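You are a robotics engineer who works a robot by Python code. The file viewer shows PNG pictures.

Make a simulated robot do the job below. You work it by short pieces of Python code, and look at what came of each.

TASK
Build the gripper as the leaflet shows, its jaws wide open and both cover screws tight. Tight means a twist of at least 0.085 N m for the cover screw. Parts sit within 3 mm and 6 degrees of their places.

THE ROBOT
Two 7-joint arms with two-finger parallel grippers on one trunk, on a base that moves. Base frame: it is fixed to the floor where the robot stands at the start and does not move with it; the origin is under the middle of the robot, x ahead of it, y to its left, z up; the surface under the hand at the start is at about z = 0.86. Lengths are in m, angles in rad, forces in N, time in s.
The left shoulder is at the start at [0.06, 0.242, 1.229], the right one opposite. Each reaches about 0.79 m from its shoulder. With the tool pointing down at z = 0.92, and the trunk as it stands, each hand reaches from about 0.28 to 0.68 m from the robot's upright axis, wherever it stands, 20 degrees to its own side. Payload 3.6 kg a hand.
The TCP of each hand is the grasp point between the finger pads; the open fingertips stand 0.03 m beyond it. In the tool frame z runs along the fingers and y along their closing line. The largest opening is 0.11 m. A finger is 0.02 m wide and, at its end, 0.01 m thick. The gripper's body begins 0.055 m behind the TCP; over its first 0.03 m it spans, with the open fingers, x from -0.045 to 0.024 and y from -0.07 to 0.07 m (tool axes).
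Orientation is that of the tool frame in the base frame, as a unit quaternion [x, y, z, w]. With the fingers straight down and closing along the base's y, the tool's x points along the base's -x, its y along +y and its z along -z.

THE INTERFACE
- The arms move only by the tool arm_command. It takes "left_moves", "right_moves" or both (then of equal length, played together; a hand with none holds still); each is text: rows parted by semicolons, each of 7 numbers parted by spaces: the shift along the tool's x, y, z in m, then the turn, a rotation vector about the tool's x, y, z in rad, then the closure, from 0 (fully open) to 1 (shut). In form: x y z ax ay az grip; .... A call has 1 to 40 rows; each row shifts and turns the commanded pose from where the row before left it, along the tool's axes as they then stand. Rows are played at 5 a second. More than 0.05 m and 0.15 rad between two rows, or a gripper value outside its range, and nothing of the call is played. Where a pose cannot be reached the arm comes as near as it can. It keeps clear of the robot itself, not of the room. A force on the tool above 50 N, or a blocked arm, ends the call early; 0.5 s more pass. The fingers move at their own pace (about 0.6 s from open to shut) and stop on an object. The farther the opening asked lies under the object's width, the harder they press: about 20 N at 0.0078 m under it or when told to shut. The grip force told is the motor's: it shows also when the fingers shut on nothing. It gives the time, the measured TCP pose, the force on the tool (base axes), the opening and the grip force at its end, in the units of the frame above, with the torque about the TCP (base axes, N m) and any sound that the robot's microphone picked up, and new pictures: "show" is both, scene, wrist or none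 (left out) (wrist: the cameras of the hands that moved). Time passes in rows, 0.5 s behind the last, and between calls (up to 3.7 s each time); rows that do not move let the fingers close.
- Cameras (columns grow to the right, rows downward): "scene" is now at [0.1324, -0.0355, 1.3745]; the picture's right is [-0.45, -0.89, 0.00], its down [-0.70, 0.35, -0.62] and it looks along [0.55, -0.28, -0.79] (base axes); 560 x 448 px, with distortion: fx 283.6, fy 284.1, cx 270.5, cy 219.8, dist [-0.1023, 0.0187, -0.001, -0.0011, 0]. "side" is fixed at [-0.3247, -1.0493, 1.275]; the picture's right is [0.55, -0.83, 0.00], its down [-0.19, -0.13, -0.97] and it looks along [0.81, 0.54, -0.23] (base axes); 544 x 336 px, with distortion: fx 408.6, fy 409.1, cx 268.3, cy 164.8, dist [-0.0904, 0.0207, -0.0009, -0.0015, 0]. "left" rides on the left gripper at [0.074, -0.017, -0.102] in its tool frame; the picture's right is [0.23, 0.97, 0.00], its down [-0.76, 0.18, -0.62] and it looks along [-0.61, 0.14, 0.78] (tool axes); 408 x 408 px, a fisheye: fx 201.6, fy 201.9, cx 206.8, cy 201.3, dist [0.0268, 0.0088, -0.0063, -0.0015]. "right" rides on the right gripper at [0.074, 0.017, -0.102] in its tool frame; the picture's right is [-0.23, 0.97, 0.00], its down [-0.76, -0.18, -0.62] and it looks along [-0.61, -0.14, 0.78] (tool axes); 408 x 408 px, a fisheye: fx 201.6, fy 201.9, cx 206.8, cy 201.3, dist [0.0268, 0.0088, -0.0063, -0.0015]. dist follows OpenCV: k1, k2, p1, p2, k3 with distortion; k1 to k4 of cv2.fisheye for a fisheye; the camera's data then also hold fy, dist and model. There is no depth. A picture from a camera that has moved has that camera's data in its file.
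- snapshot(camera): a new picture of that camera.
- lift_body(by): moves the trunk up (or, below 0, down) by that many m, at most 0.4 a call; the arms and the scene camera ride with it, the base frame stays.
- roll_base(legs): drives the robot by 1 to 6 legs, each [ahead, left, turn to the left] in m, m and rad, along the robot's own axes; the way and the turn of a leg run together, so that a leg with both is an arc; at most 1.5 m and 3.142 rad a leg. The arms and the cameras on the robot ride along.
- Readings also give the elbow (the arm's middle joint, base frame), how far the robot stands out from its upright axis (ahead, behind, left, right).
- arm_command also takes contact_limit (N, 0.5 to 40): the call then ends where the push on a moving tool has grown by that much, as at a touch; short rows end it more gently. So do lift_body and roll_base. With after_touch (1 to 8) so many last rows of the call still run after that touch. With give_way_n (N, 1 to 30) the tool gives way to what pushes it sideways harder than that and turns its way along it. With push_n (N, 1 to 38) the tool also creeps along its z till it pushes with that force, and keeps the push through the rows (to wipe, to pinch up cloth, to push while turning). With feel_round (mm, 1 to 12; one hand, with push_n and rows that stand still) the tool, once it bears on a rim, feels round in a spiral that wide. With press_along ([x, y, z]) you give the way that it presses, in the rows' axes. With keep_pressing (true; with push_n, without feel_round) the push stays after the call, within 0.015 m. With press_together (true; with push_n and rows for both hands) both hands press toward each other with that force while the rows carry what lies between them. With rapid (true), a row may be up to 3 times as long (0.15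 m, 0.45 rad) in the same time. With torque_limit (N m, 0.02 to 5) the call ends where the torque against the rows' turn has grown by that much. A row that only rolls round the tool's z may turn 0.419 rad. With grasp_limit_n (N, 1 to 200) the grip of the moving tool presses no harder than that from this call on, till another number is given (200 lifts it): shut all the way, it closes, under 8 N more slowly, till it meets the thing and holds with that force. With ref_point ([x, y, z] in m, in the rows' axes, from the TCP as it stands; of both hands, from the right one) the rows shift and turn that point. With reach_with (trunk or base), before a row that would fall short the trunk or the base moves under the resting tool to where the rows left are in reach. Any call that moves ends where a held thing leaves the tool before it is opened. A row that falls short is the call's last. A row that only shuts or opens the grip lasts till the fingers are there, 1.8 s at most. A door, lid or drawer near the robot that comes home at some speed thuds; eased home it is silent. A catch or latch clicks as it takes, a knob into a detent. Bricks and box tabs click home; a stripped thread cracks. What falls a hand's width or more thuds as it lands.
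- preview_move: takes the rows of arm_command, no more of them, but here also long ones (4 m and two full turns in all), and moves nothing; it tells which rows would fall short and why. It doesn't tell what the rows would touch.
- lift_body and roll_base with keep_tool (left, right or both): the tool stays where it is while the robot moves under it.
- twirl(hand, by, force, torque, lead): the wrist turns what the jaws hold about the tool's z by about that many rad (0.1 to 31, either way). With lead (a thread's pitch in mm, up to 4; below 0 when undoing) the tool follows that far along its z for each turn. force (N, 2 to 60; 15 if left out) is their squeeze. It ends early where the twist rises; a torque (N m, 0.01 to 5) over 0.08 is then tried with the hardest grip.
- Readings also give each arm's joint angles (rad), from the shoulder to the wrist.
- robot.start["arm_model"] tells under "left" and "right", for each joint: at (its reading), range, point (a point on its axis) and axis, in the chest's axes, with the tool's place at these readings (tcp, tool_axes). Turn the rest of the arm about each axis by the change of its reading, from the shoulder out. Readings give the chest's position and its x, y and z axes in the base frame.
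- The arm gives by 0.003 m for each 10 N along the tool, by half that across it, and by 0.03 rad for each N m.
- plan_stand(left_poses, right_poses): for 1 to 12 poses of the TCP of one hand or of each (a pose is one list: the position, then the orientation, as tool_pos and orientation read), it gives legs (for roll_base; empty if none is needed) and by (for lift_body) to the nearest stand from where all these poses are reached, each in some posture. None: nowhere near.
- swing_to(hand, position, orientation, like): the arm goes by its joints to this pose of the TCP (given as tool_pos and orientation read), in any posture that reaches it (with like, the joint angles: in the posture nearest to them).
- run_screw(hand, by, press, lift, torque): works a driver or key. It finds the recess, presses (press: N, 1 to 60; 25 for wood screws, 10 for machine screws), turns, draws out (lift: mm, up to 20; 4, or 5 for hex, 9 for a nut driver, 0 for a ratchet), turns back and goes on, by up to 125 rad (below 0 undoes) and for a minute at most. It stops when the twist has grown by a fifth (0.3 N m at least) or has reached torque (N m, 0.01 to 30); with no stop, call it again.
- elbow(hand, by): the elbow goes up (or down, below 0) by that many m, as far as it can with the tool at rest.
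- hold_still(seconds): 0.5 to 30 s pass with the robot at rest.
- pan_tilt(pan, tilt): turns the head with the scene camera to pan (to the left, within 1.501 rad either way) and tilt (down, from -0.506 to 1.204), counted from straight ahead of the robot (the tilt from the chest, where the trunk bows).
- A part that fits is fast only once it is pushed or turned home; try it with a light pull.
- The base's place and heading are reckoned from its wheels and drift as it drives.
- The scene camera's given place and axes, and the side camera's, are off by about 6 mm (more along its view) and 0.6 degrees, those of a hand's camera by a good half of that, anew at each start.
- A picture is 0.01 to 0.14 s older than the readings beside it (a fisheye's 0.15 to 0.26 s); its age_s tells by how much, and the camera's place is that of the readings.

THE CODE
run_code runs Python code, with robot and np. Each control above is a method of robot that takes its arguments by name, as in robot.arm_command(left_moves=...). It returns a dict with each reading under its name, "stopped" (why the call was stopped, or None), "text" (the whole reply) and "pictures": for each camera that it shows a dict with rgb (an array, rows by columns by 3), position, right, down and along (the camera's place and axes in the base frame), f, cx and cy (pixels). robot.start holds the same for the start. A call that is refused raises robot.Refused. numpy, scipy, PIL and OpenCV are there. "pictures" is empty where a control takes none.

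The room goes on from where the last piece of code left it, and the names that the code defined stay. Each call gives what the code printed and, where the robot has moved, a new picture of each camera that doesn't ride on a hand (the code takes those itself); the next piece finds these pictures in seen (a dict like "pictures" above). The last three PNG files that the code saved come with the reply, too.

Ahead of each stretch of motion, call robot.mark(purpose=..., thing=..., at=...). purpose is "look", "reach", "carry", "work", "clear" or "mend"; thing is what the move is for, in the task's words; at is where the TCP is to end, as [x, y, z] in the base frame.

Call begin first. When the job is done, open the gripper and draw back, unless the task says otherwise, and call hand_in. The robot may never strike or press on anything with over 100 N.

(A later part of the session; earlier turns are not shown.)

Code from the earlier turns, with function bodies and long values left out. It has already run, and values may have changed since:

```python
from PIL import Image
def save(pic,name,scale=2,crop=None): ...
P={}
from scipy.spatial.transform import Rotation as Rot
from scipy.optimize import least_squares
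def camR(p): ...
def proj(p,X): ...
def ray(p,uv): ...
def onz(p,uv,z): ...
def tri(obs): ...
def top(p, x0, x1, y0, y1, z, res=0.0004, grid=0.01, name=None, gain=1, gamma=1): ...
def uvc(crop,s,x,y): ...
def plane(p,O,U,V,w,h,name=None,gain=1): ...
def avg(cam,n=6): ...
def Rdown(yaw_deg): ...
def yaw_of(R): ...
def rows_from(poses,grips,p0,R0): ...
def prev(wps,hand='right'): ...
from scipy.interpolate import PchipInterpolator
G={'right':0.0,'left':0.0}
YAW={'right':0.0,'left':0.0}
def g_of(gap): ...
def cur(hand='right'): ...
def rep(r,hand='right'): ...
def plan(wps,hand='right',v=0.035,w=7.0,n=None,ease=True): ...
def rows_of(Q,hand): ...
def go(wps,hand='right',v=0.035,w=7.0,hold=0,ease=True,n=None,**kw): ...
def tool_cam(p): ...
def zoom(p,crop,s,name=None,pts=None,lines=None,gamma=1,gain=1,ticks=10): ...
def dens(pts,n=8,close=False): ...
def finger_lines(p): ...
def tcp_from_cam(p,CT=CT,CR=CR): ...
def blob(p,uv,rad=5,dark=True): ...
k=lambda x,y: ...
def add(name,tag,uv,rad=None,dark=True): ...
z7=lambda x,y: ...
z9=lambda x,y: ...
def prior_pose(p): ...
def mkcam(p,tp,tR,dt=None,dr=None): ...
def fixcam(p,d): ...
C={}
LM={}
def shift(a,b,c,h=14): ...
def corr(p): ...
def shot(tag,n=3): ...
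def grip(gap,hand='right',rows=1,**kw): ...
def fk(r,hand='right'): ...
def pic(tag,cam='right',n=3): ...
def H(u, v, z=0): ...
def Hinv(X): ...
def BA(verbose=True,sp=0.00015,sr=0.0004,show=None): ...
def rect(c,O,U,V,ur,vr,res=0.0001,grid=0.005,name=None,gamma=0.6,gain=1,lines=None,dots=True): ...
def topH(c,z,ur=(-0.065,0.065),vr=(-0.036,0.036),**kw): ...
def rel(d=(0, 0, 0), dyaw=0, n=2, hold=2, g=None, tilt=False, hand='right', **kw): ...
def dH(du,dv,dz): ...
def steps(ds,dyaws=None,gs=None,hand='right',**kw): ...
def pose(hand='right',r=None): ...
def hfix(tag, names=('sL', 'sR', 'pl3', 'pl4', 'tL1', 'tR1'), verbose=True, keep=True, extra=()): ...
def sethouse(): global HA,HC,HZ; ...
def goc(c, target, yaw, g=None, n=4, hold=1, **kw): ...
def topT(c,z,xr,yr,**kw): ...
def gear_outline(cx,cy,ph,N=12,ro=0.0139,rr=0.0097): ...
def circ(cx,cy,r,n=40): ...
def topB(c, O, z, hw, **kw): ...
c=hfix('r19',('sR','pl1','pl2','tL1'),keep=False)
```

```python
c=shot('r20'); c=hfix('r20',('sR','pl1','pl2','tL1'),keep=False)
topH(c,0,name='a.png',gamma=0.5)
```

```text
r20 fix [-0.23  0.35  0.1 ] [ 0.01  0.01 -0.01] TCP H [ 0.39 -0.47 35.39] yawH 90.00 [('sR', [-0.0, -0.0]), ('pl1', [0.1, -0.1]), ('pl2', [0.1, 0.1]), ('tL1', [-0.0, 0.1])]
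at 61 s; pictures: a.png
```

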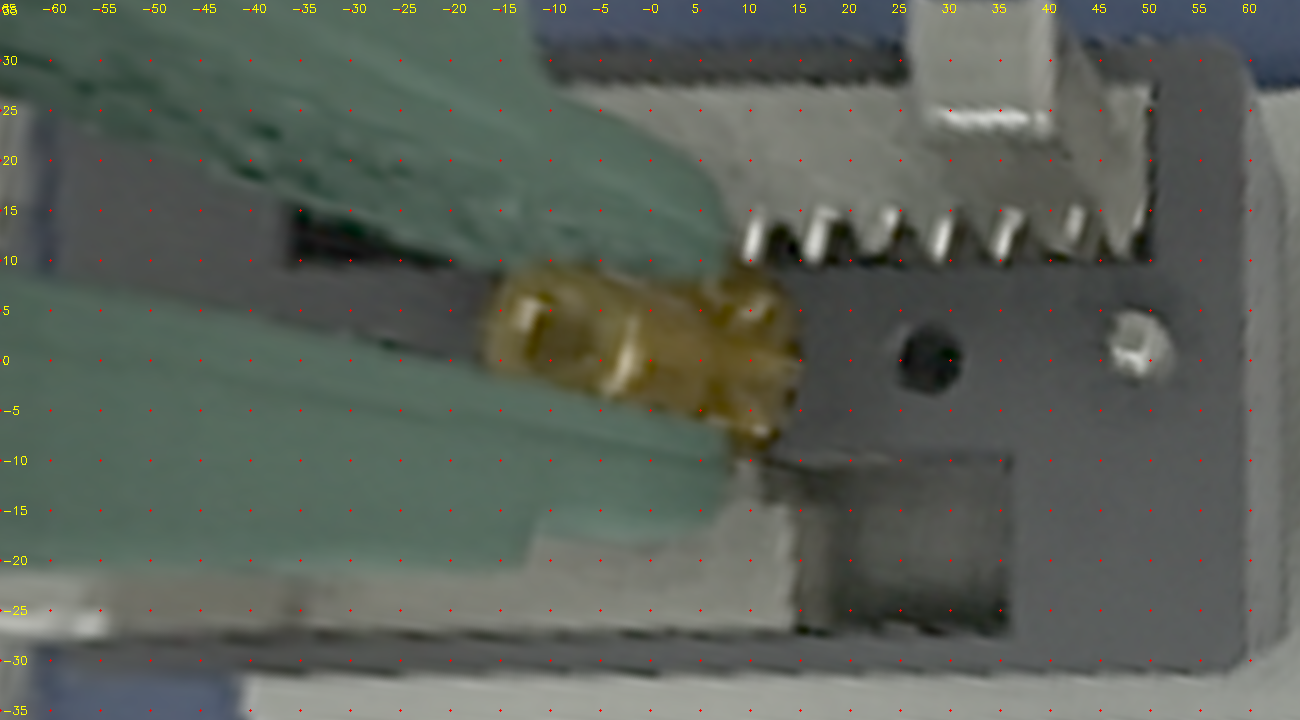

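```python
zoom(P['r16'],(295,75,395,215),8,'a.png',gamma=0.6)
zoom(P['r4'],(45,60,165,225),7,'b.png',gamma=0.7)
zoom(P['r10'],(115,195,235,255),10,'c.png',gamma=0.7)
```

```text
at 61 s; pictures: a.png, b.png, c.png
```

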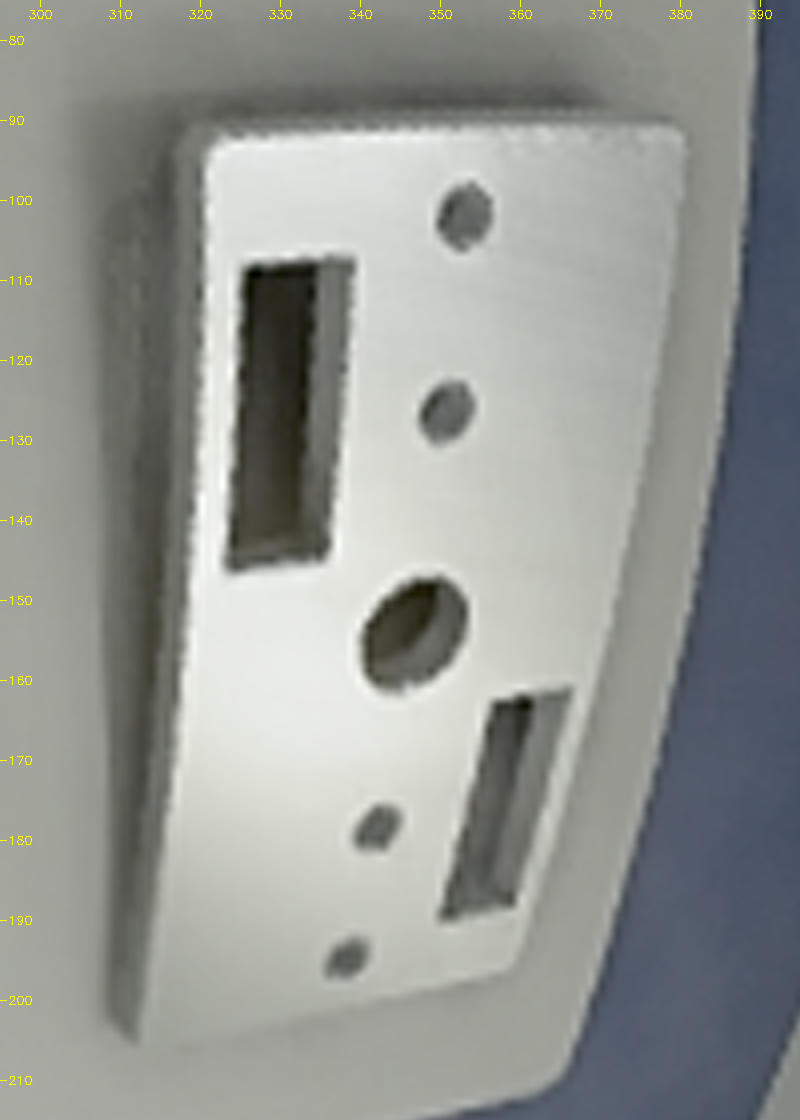

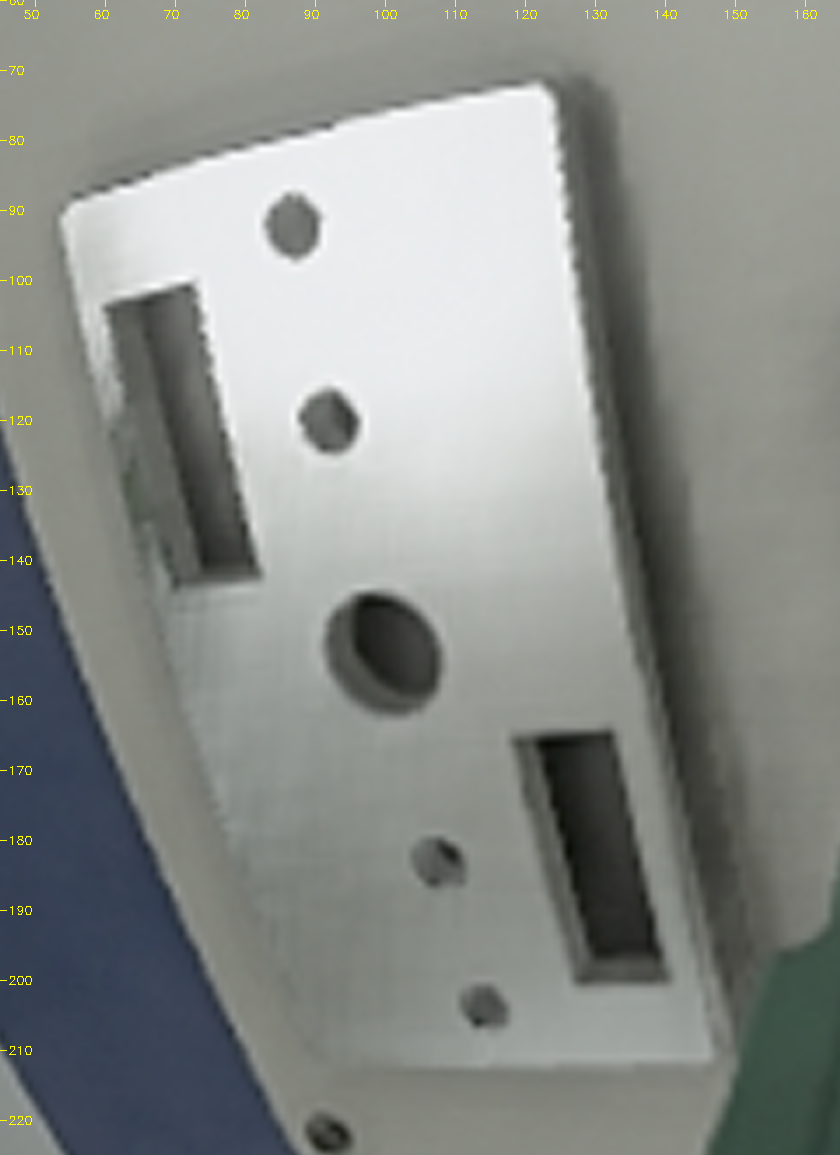

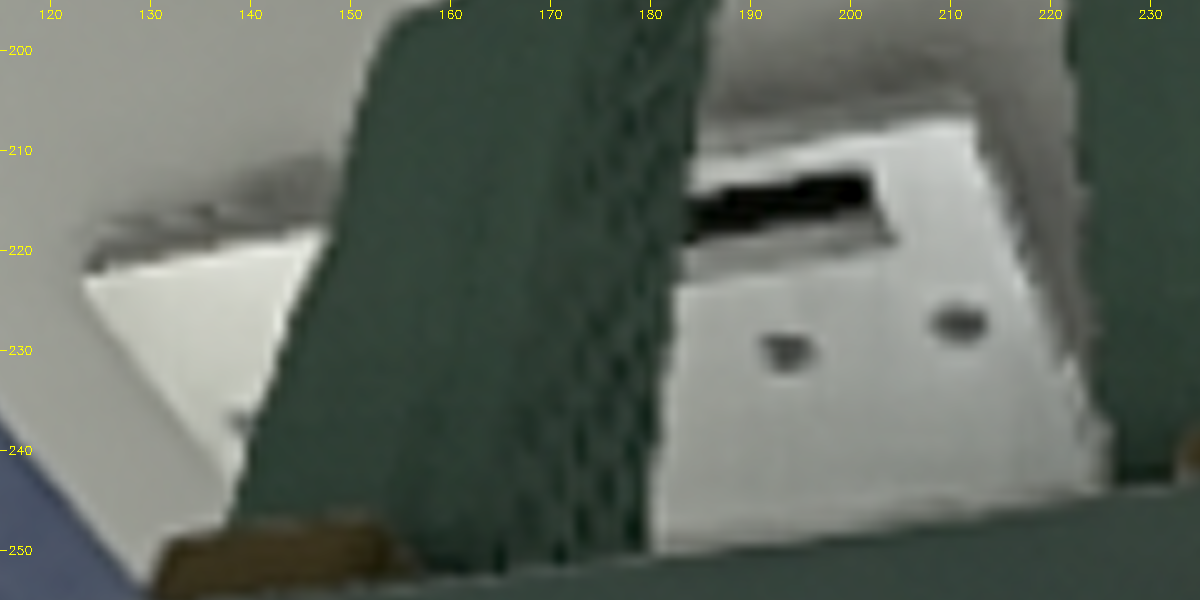

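```python
sl16=[(325.2,107.9),(339.4,107.1),(336,144.7),(323.1,146.5),(356.4,162.6),(366.5,160.9),(359.2,188.3),(350.1,190.1)]
sl4=[(140.6,200.3),(127.2,200.3),(118,165.2),(132.4,164.4),(82.4,142.5),(69.8,144.3),(59.8,103.5),(72.7,100.4)]
pts=[]
for a,b in zip(sl16,sl4):
    X,e=tri([(C['r16'],a),(C['r4'],b)]); pts.append(X); print(np.round(X*1000,1),e)
pts=np.array(pts+[LM['cv%d'%i] for i in range(5)])
cc=pts.mean(0); nrm=np.linalg.svd(pts-cc)[2][2]; nrm*=np.sign(nrm[2]); print('centre',cc*1000,'normal tilt deg',np.degrees(nrm[:2]),np.round((pts-cc)@nrm*1000,2))
cu=LM['cv1']-LM['cv4']+LM['cv2']-LM['cv3']; cu-=nrm*(cu@nrm); cu/=np.linalg.norm(cu); cv_=np.cross(nrm,cu); print(cu,cv_,np.degrees(np.arctan2(cv_[1],cv_[0])))
print(np.round(np.c_[(pts-cc)@cu,(pts-cc)@cv_]*1000,1))
ims=[rect(C[t],cc-nrm*d,cu,cv_,(-0.068,0.068),(-0.038,0.038),res=0.00019,gamma=0.8) for t in ['r16','r4'] for d in (0,0.005)]
Image.fromarray(np.vstack([np.hstack(ims[:2]),np.hstack(ims[2:])])).save('a.png')
```

```text
[496.7 -32.4 876.7] [array([ 0.06, -0.  ]), array([ 0.05, -0.02])]
[483.7 -30.9 876.9] [array([-0.28,  0.  ]), array([-0.24,  0.11])]
[486.7   3.4 874.6] [array([-0.11, -0.  ]), array([-0.12,  0.05])]
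[499.7   2.2 874.6] [array([ 0.17, -0.01]), array([ 0.17, -0.07])]
[461.1  28.7 873.8] [array([-0., -0.]), array([-0.,  0.])]
[447.7  30.  873.8] [array([0.04, 0.01]), array([ 0.05, -0.02])]
[451.1  64.9 872. ] [array([0.08, 0.02]), array([ 0.11, -0.05])]
[464.   63.5 871.9] [array([-0.09, -0.01]), array([-0.13,  0.05])]
centre [473.84721902  16.22470665 874.22924055] normal tilt deg [0.94811744 3.20514394] [ 0.1   0.22 -0.11 -0.03  0.1  -0.09  0.1   0.12 -0.32 -0.04 -0.02 -0.07
  0.05]
[-0.08865461 -0.99441911  0.05719255] [ 0.99592496 -0.08945004 -0.01149605] -5.1323091664009794
[[ 46.4  27.1]
 [ 46.2  14. ]
 [ 11.7  13.9]
 [ 11.7  27. ]
 [-11.3 -13.8]
 [-11.4 -27.3]
 [-46.6 -27. ]
 [-46.3 -14.1]
 [ -0.   -0. ]
 [ 49.6   0.1]
 [ 27.6   0. ]
 [-27.9   0. ]
 [-49.8   0. ]]
at 61 s; pictures: a.png
```

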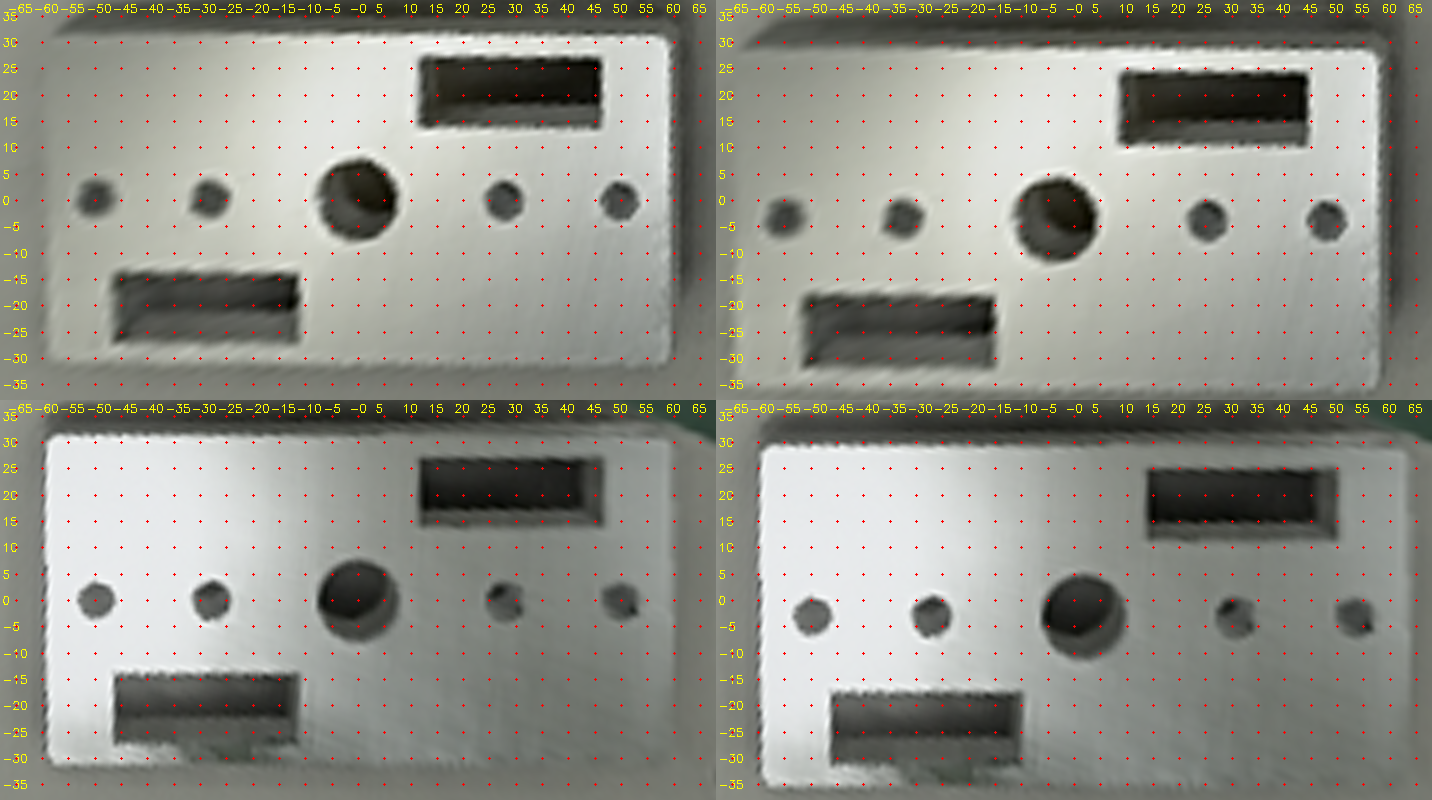

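```python
def Rof(yaw,rx=0,ry=0): return Rot.from_rotvec([rx,ry,0])*Rdown(yaw)
def decomp(R,near):
    z=R.apply([0,0,-1.]); ax=np.cross([0,0,1.],z); s=np.linalg.norm(ax); rv=ax/(s+1e-12)*np.arcsin(s)
    y=yaw_of(Rot.from_rotvec(-rv)*R); return y+360*round((near-y)/360),rv[0],rv[1]
def go2(wps,v=0.03,w=7.5,tail=0.0,hold=2,ease=True,hand='right',dry=False,keep_tilt=0.5,**kw):
    # wps: (x,y,z,yaw[,grip[,rx,ry]]); tail: slow straight descent at the end (m)
    p0,R0=pose(hand); y0,rx,ry=decomp(R0,YAW[hand])
    W=[np.array([*p0,y0,G[hand],rx,ry])]
    for q in wps:
        q=list(q); W.append(np.array([*q[:4],q[4] if len(q)>4 and q[4] is not None else W[-1][4],*(q[5:7] if len(q)>5 else (0,0))],float))
    W=np.array(W); end=W[-1].copy(); W[-1,2]+=tail; d=np.diff(W,axis=0)
    c=np.maximum(np.maximum(np.linalg.norm(d[:,:3],axis=1)/v,np.abs(d[:,3])/w),0.3); s=np.r_[0,np.cumsum(c)]
    f=PchipInterpolator(s,W,axis=0); N=int(np.ceil(s[-1]*(1.2 if ease else 1)))+(1 if ease else 0)
    while True:
        t=np.linspace(0,1,N+1)
        if ease:
            tt=np.linspace(0,1,401); vel=np.clip(np.minimum(tt,1-tt)/0.18,0.2,1); u=np.r_[0,np.cumsum((vel[1:]+vel[:-1])/2)]; t=np.interp(t,tt,u/u[-1])
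        Q=f(t*s[-1]); dd=np.diff(Q,axis=0)
        if np.linalg.norm(dd[:,:3],axis=1).max()<0.048 and np.abs(dd[:,3]).max()<8.35: break
        N+=1
    Q=list(Q[1:])
    if tail:
        for fr in (0.6,0.3,0.1,0): q=end.copy(); q[2]+=tail*fr; Q.append(q)
    Q+=[Q[-1]]*hold; Q=np.array(Q); assert len(Q)<=40,len(Q)
    txt=rows_from([(q[:3],Rof(q[3],q[5],q[6])) for q in Q],np.clip(Q[:,4],0,1),p0,R0)
    if dry: print(len(Q),robot.preview_move(**{hand+'_moves':txt})['text']); return
    r=robot.arm_command(**{hand+'_moves':txt},**kw); G[hand]=float(np.clip(Q[-1,4],0,1))
    if not r['stopped']: YAW[hand]=Q[-1,3]
    return rep(r,hand)
p0,y0=cur()
robot.mark(purpose='clear',thing='pinion',at=[p0[0],p0[1],0.98])
g=g_of(0.022)
steps([(0,0,0)]+[(0,0,0.004),(0,0,0.008),(0,0,0.012)],gs=[g]*4)
Rc=Rot.from_matrix(np.c_[cu,-cv_,-nrm]); yc,rxc,ryc=decomp(Rc,85); print(yc,np.degrees([rxc,ryc]))
robot.mark(purpose='reach',thing='cover',at=list(cc+nrm*0.0255))
go2([(0.482,-0.172,0.99,85,g_of(0.076))],v=0.03,hold=2)
c=shot('r21'); c=hfix('r21',('sR','pl1','pl2','sL'),keep=False)
topH(c,0,name='a.png',gamma=0.5)
```

```text
t=62.5 pos [ 483.8 -201.8  972.5] yaw 84.40 tilt [0.27 0.11] F [-0.2, -0.4, 0.3] T [0.0, 0.02, -0.02] gap 22.0 gf 0.0 stopped None
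   > right joints allow a turn about the tool's z of: [2.967, -3.84]
   moved [ 1.55 -0.38 22.14] asked [ 0.  0. 24.] H [ 0.94  1.38 57.42] yawH 89.89
84.88654379405489 [-3.20696466  0.94865603]
t=63.8 pos [ 481.8 -171.1  992.4] yaw 84.95 tilt [0.13 0.01] F [-0.2, 0.2, 0.5] T [-0.04, -0.01, -0.01] gap 75.9 gf 0.1 stopped None
   > right joints allow a turn about the tool's z of: [2.967, -3.84]
r21 fix [ 0.04 -0.02  0.04] [ 0.  0. -0.] TCP H [-29.36  -3.45  77.45] yawH 90.43 [('sR', [-0.0, -0.1]), ('pl1', [-0.1, -0.0]), ('pl2', [0.2, 0.0]), ('sL', [-0.0, 0.1])]
at 64 s; pictures: scene, side, a.png
```

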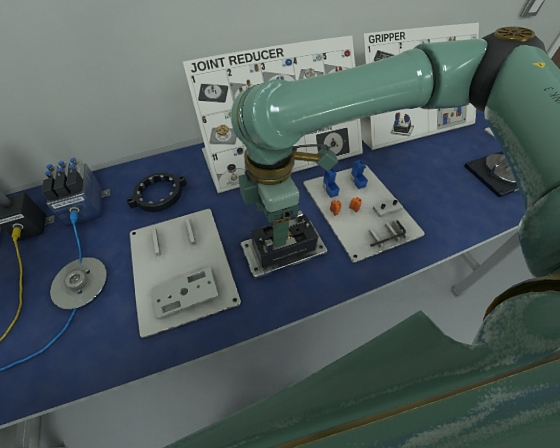

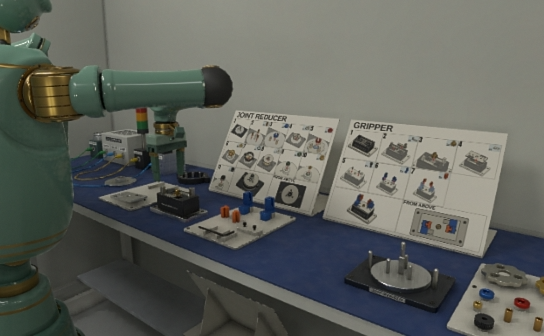

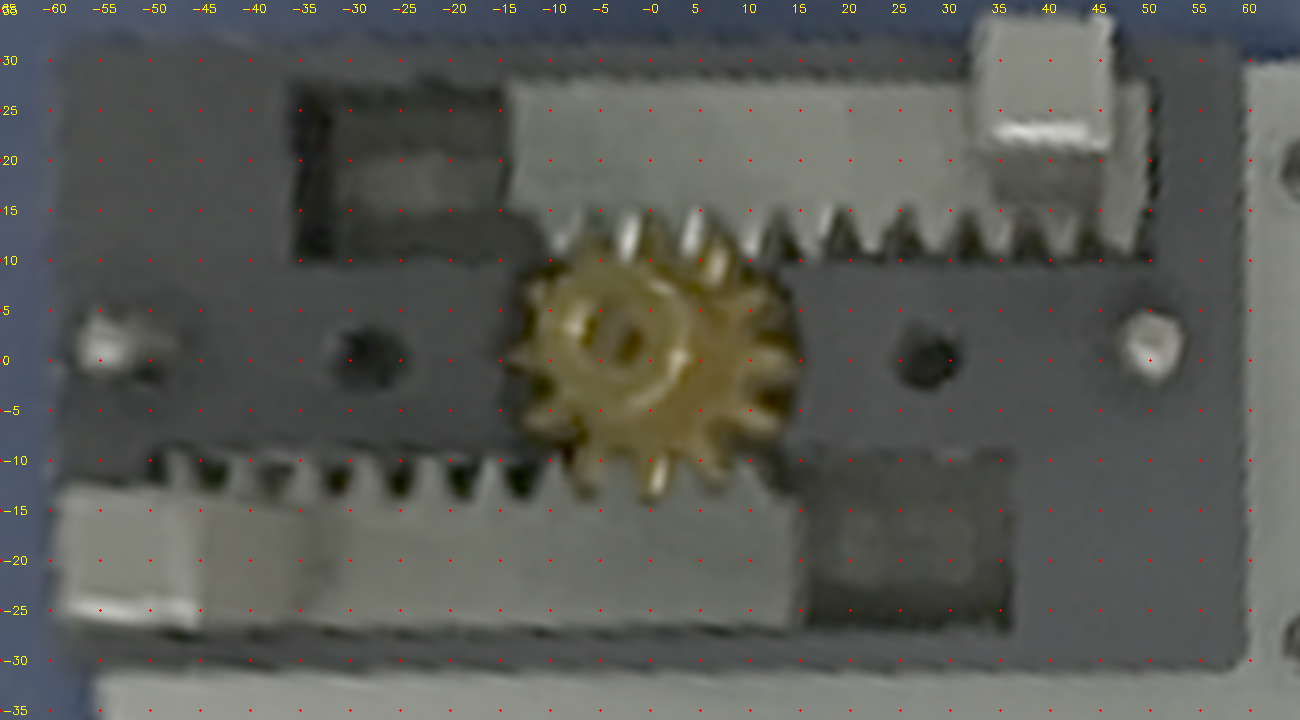

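```python
for n in ('sR','pl1','pl2','sL'): pass
c=hfix('r21',('sR','pl1','pl2','sL'),keep=True,verbose=False)
gp=cc+nrm*0.0255
hv=gp+nrm*0.012
go2([(0.476,-0.05,0.98,85,None,rxc*.6,ryc*.6),(*hv,yc,None,rxc,ryc*0.8)],tail=0.008,hold=2)
c=shot('r22'); save(c,'a.png',3)
rect(c,cc,cu,cv_,(-0.068,0.068),(-0.042,0.042),res=0.0001,gamma=0.8,name='b.png');
```

```text
t=67.0 pos [472.4  18.9 911. ] yaw 84.79 tilt [-0.77 -3.2 ] F [-0.3, 0.1, -0.1] T [0.02, 0.02, 0.0] gap 75.9 gf 0.0 stopped None
   > right joints allow a turn about the tool's z of: [2.967, -3.665]
at 67 s; pictures: scene, side, a.png, b.png
```

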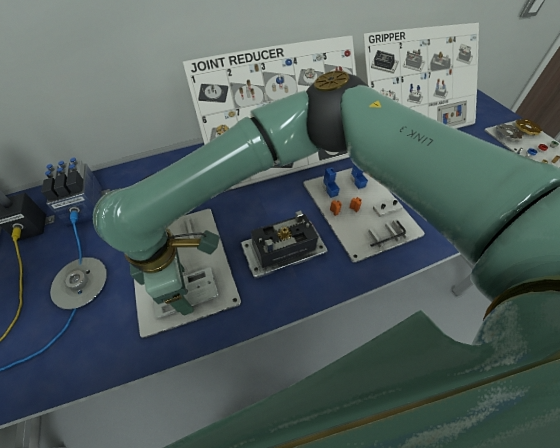

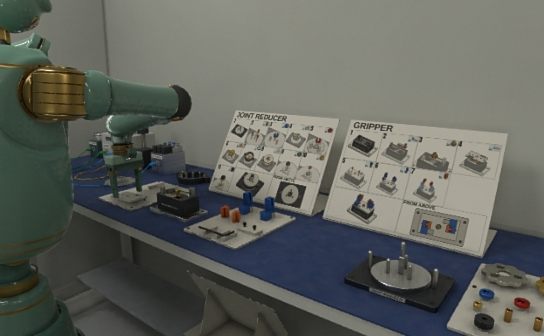

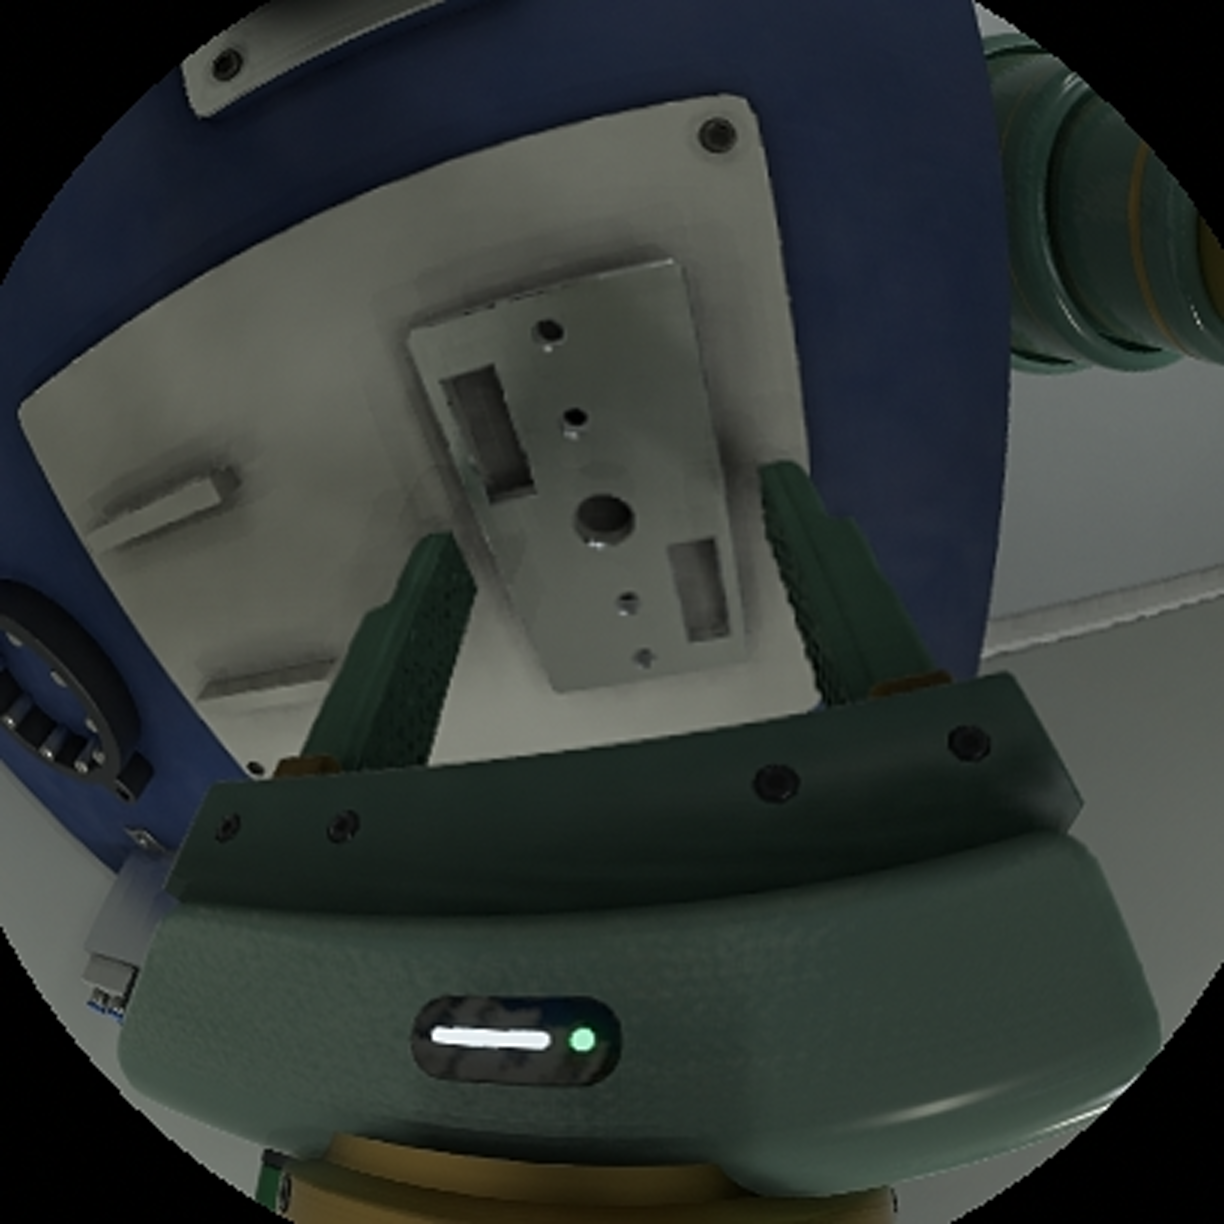

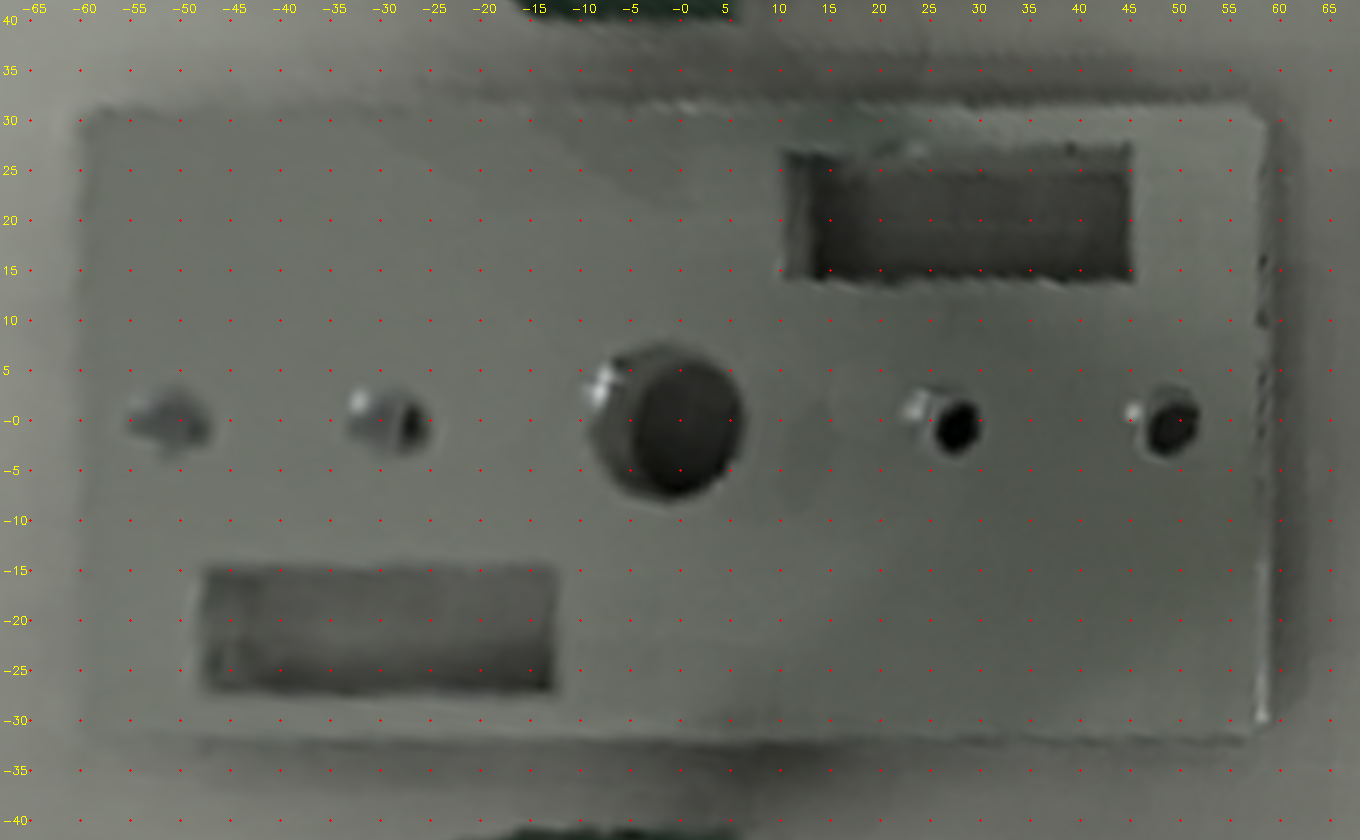

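```python
def fitcam(tag,pairs,sig=0.3,sp=0.0007,sr=0.0013):
    p=P[tag]; tp,tR=prior_pose(p)
    X=np.array([a for a,b in pairs]); U=np.array([b for a,b in pairs])
    def res(x):
        cc_=mkcam(p,tp+x[:3],Rot.from_rotvec(x[3:])*tR); return np.r_[x[:3]/sp,x[3:]/sr,((proj(cc_,X)-U)/sig).ravel()]
    s=least_squares(res,np.zeros(6),x_scale=0.001,loss='soft_l1',f_scale=1.5); x=s.x
    C[tag]=mkcam(p,tp+x[:3],Rot.from_rotvec(x[3:])*tR); print(tag,'fix',np.round(x[:3]*1000,2),np.round(np.degrees(x[3:]),2),'res',np.round(proj(C[tag],X)-U,1).tolist()); return C[tag]
c=C['r22']; CV=lambda u,v:cc+cu*u/1000+cv_*v/1000
pairs=[(CV(*a),proj(c,CV(*b))) for a,b in [((46.4,27.1),(45.2,27.3)),((46.4,13.95),(45.3,13.9)),((11.5,13.95),(10.1,13.9)),((11.5,27.1),(10.1,27.0)),((-11.5,-13.95),(-12.4,-14.5)),((-11.5,-27.1),(-12.2,-27.4)),((-46.4,-27.1),(-47.9,-27.3)),((-46.4,-13.95),(-47.8,-14.4)),((0,0),(-1.35,-0.35))]]
pairs+=[(LM['tL1'],blob(c,k(717,135),8)),(LM['pl4'],blob(c,k(228,64),7))]
c=fitcam('r22',pairs)
print('cover centre in tool',c['tR'].inv().apply(cc-c['tp'])*1000,'cu',c['tR'].inv().apply(cu),'n',c['tR'].inv().apply(nrm))
d=gp-c['tp']; print(d*1000)
steps([d*0.3,d*0.3,d*0.25,d*0.15,d*0],gs=[g_of(0.074)]*5)
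c=shot('r23')
rect(c,cc,cu,cv_,(-0.068,0.068),(-0.042,0.042),res=0.0001,gamma=0.8,name='b.png');
print('cover centre in tool (by readings)',c['tR'].inv().apply(cc-c['tp'])*1000)
```

```text
r22 fix [ 0.21 -1.12 -0.21] [-0.03 -0.01  0.03] res [[0.6, -0.3], [0.3, -0.0], [0.2, -0.3], [0.1, -0.2], [-0.2, 0.5], [0.1, 0.6], [0.1, -0.1], [-0.2, 0.0], [-0.1, -0.1], [-0.5, 0.0], [-1.1, 0.0]]
cover centre in tool [-0.63104287 -1.63223276 36.54234488] cu [ 9.99999555e-01 -9.26257595e-04  1.77249488e-04] n [ 1.74096288e-04 -3.40320917e-03 -9.99994194e-01]
[  1.62260628  -0.15499765 -11.07372646]
t=68.3 pos [474.6  19.5 899.7] yaw 84.76 tilt [-0.78 -3.18] F [0.2, 0.5, 0.0] T [0.02, 0.02, 0.01] gap 74.0 gf 0.2 stopped None
   > right joints allow a turn about the tool's z of: [2.967, -3.665]
   moved [  2.12   0.54 -11.27] asked [  1.62  -0.15 -11.07] H [-218.39  -28.95  -15.33] yawH 90.25
cover centre in tool (by readings) [ 1.85191199  0.19488136 25.61838868]
at 68 s; pictures: scene, side, b.png
```

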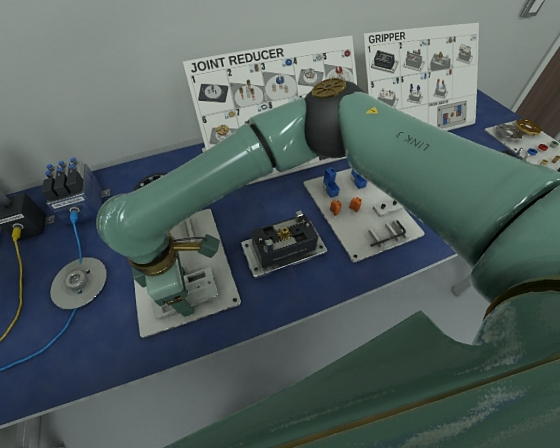

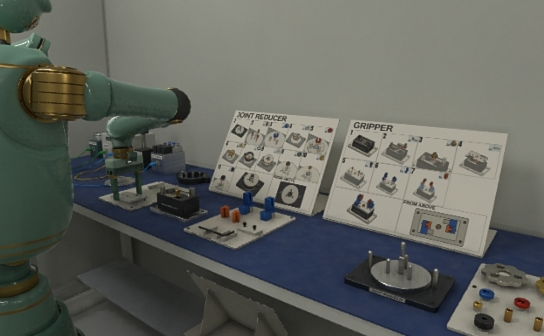

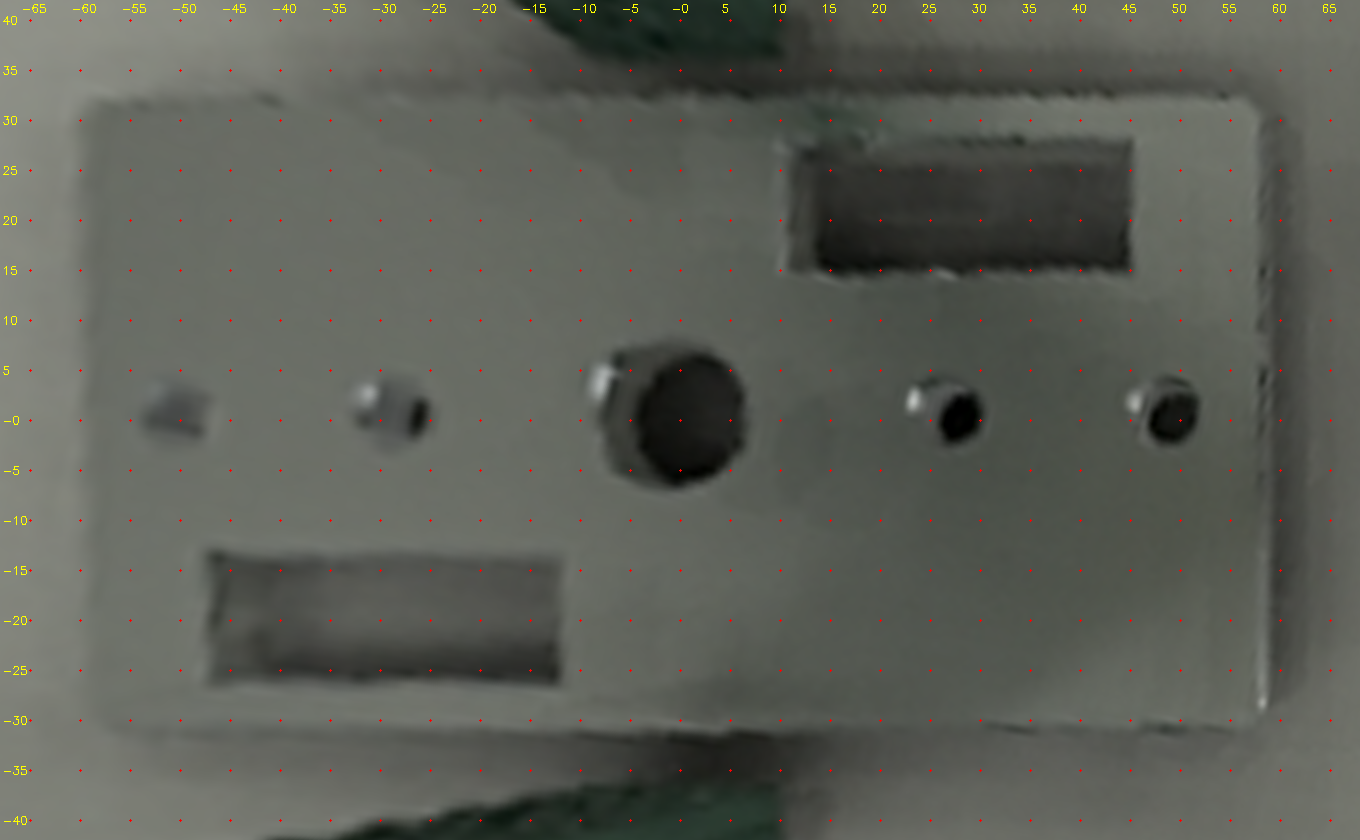

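```python
grip(0,rows=2)
c=shot('r24')
topT(c,0.0257,(-0.068,0.068),(-0.042,0.042),res=0.0001,gamma=0.8,name='b.png');
```

```text
t=69.1 pos [474.8  19.7 899.4] yaw 84.66 tilt [-0.89 -3.24] F [0.4, 0.0, -0.1] T [0.08, 0.01, 0.02] gap 63.6 gf 20.0 stopped None
   > right joints allow a turn about the tool's z of: [2.967, -3.665]
at 69 s; pictures: scene, side, b.png
```

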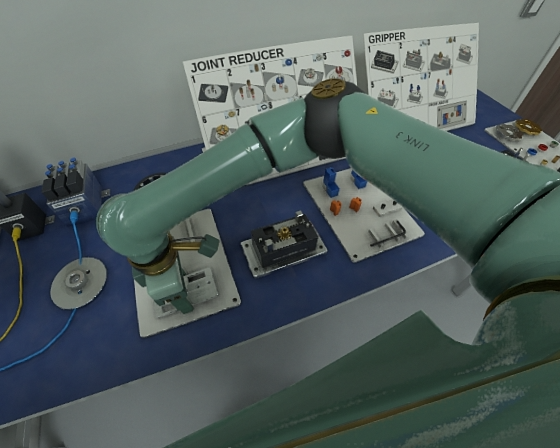

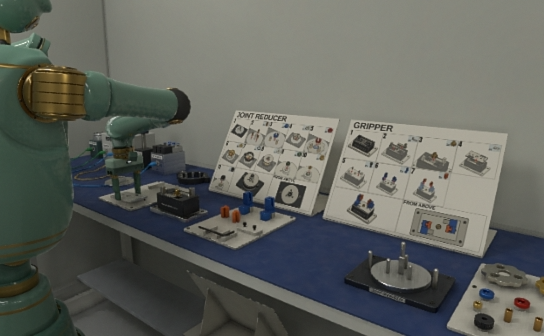

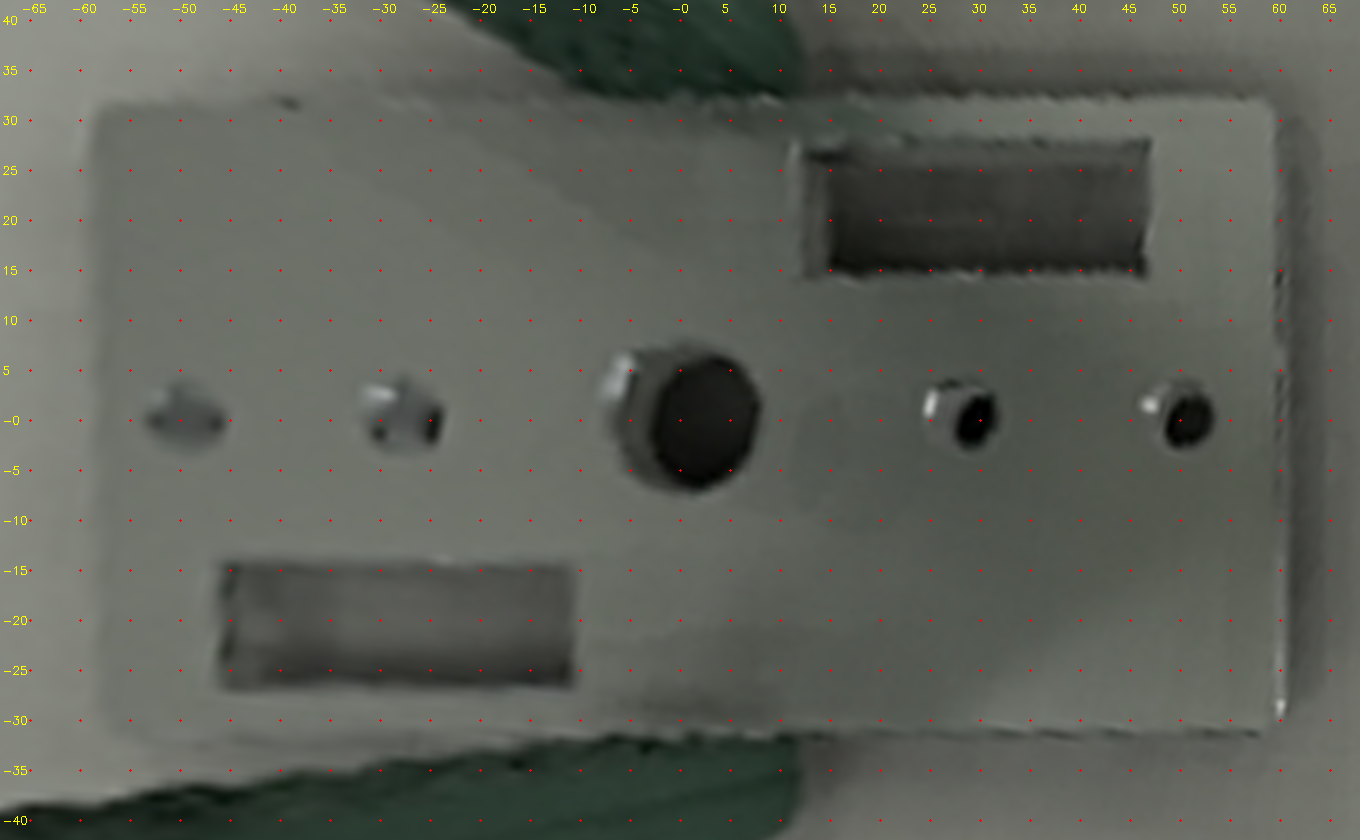

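```python
tg=H(-0.0006,-0.0002,0.058)
robot.mark(purpose='carry',thing='cover',at=list(H(0,0,0.032)))
p0,_=cur()
go2([(p0[0],p0[1]-0.002,0.935,84.7,None,rxc*0.6,ryc*0.5),(0.476,-0.04,0.985,84.6),(0.481,-0.17,0.99,84.5),(*tg,84.5)],v=0.028,tail=0.008,hold=2)
c=shot('r25'); save(c,'a.png',3)
topT(c,0.0257,(-0.068,0.068),(-0.042,0.042),res=0.0001,gamma=0.7,name='b.png');
```

```text
t=72.9 pos [ 482.3 -201.6  972.4] yaw 84.85 tilt [-0.27  0.15] F [-0.5, -0.8, -2.1] T [0.02, 0.01, 0.02] gap 63.6 gf 20.0 stopped None
   > right joints allow a turn about the tool's z of: [2.967, -3.84]
at 73 s; pictures: scene, side, a.png, b.png
```

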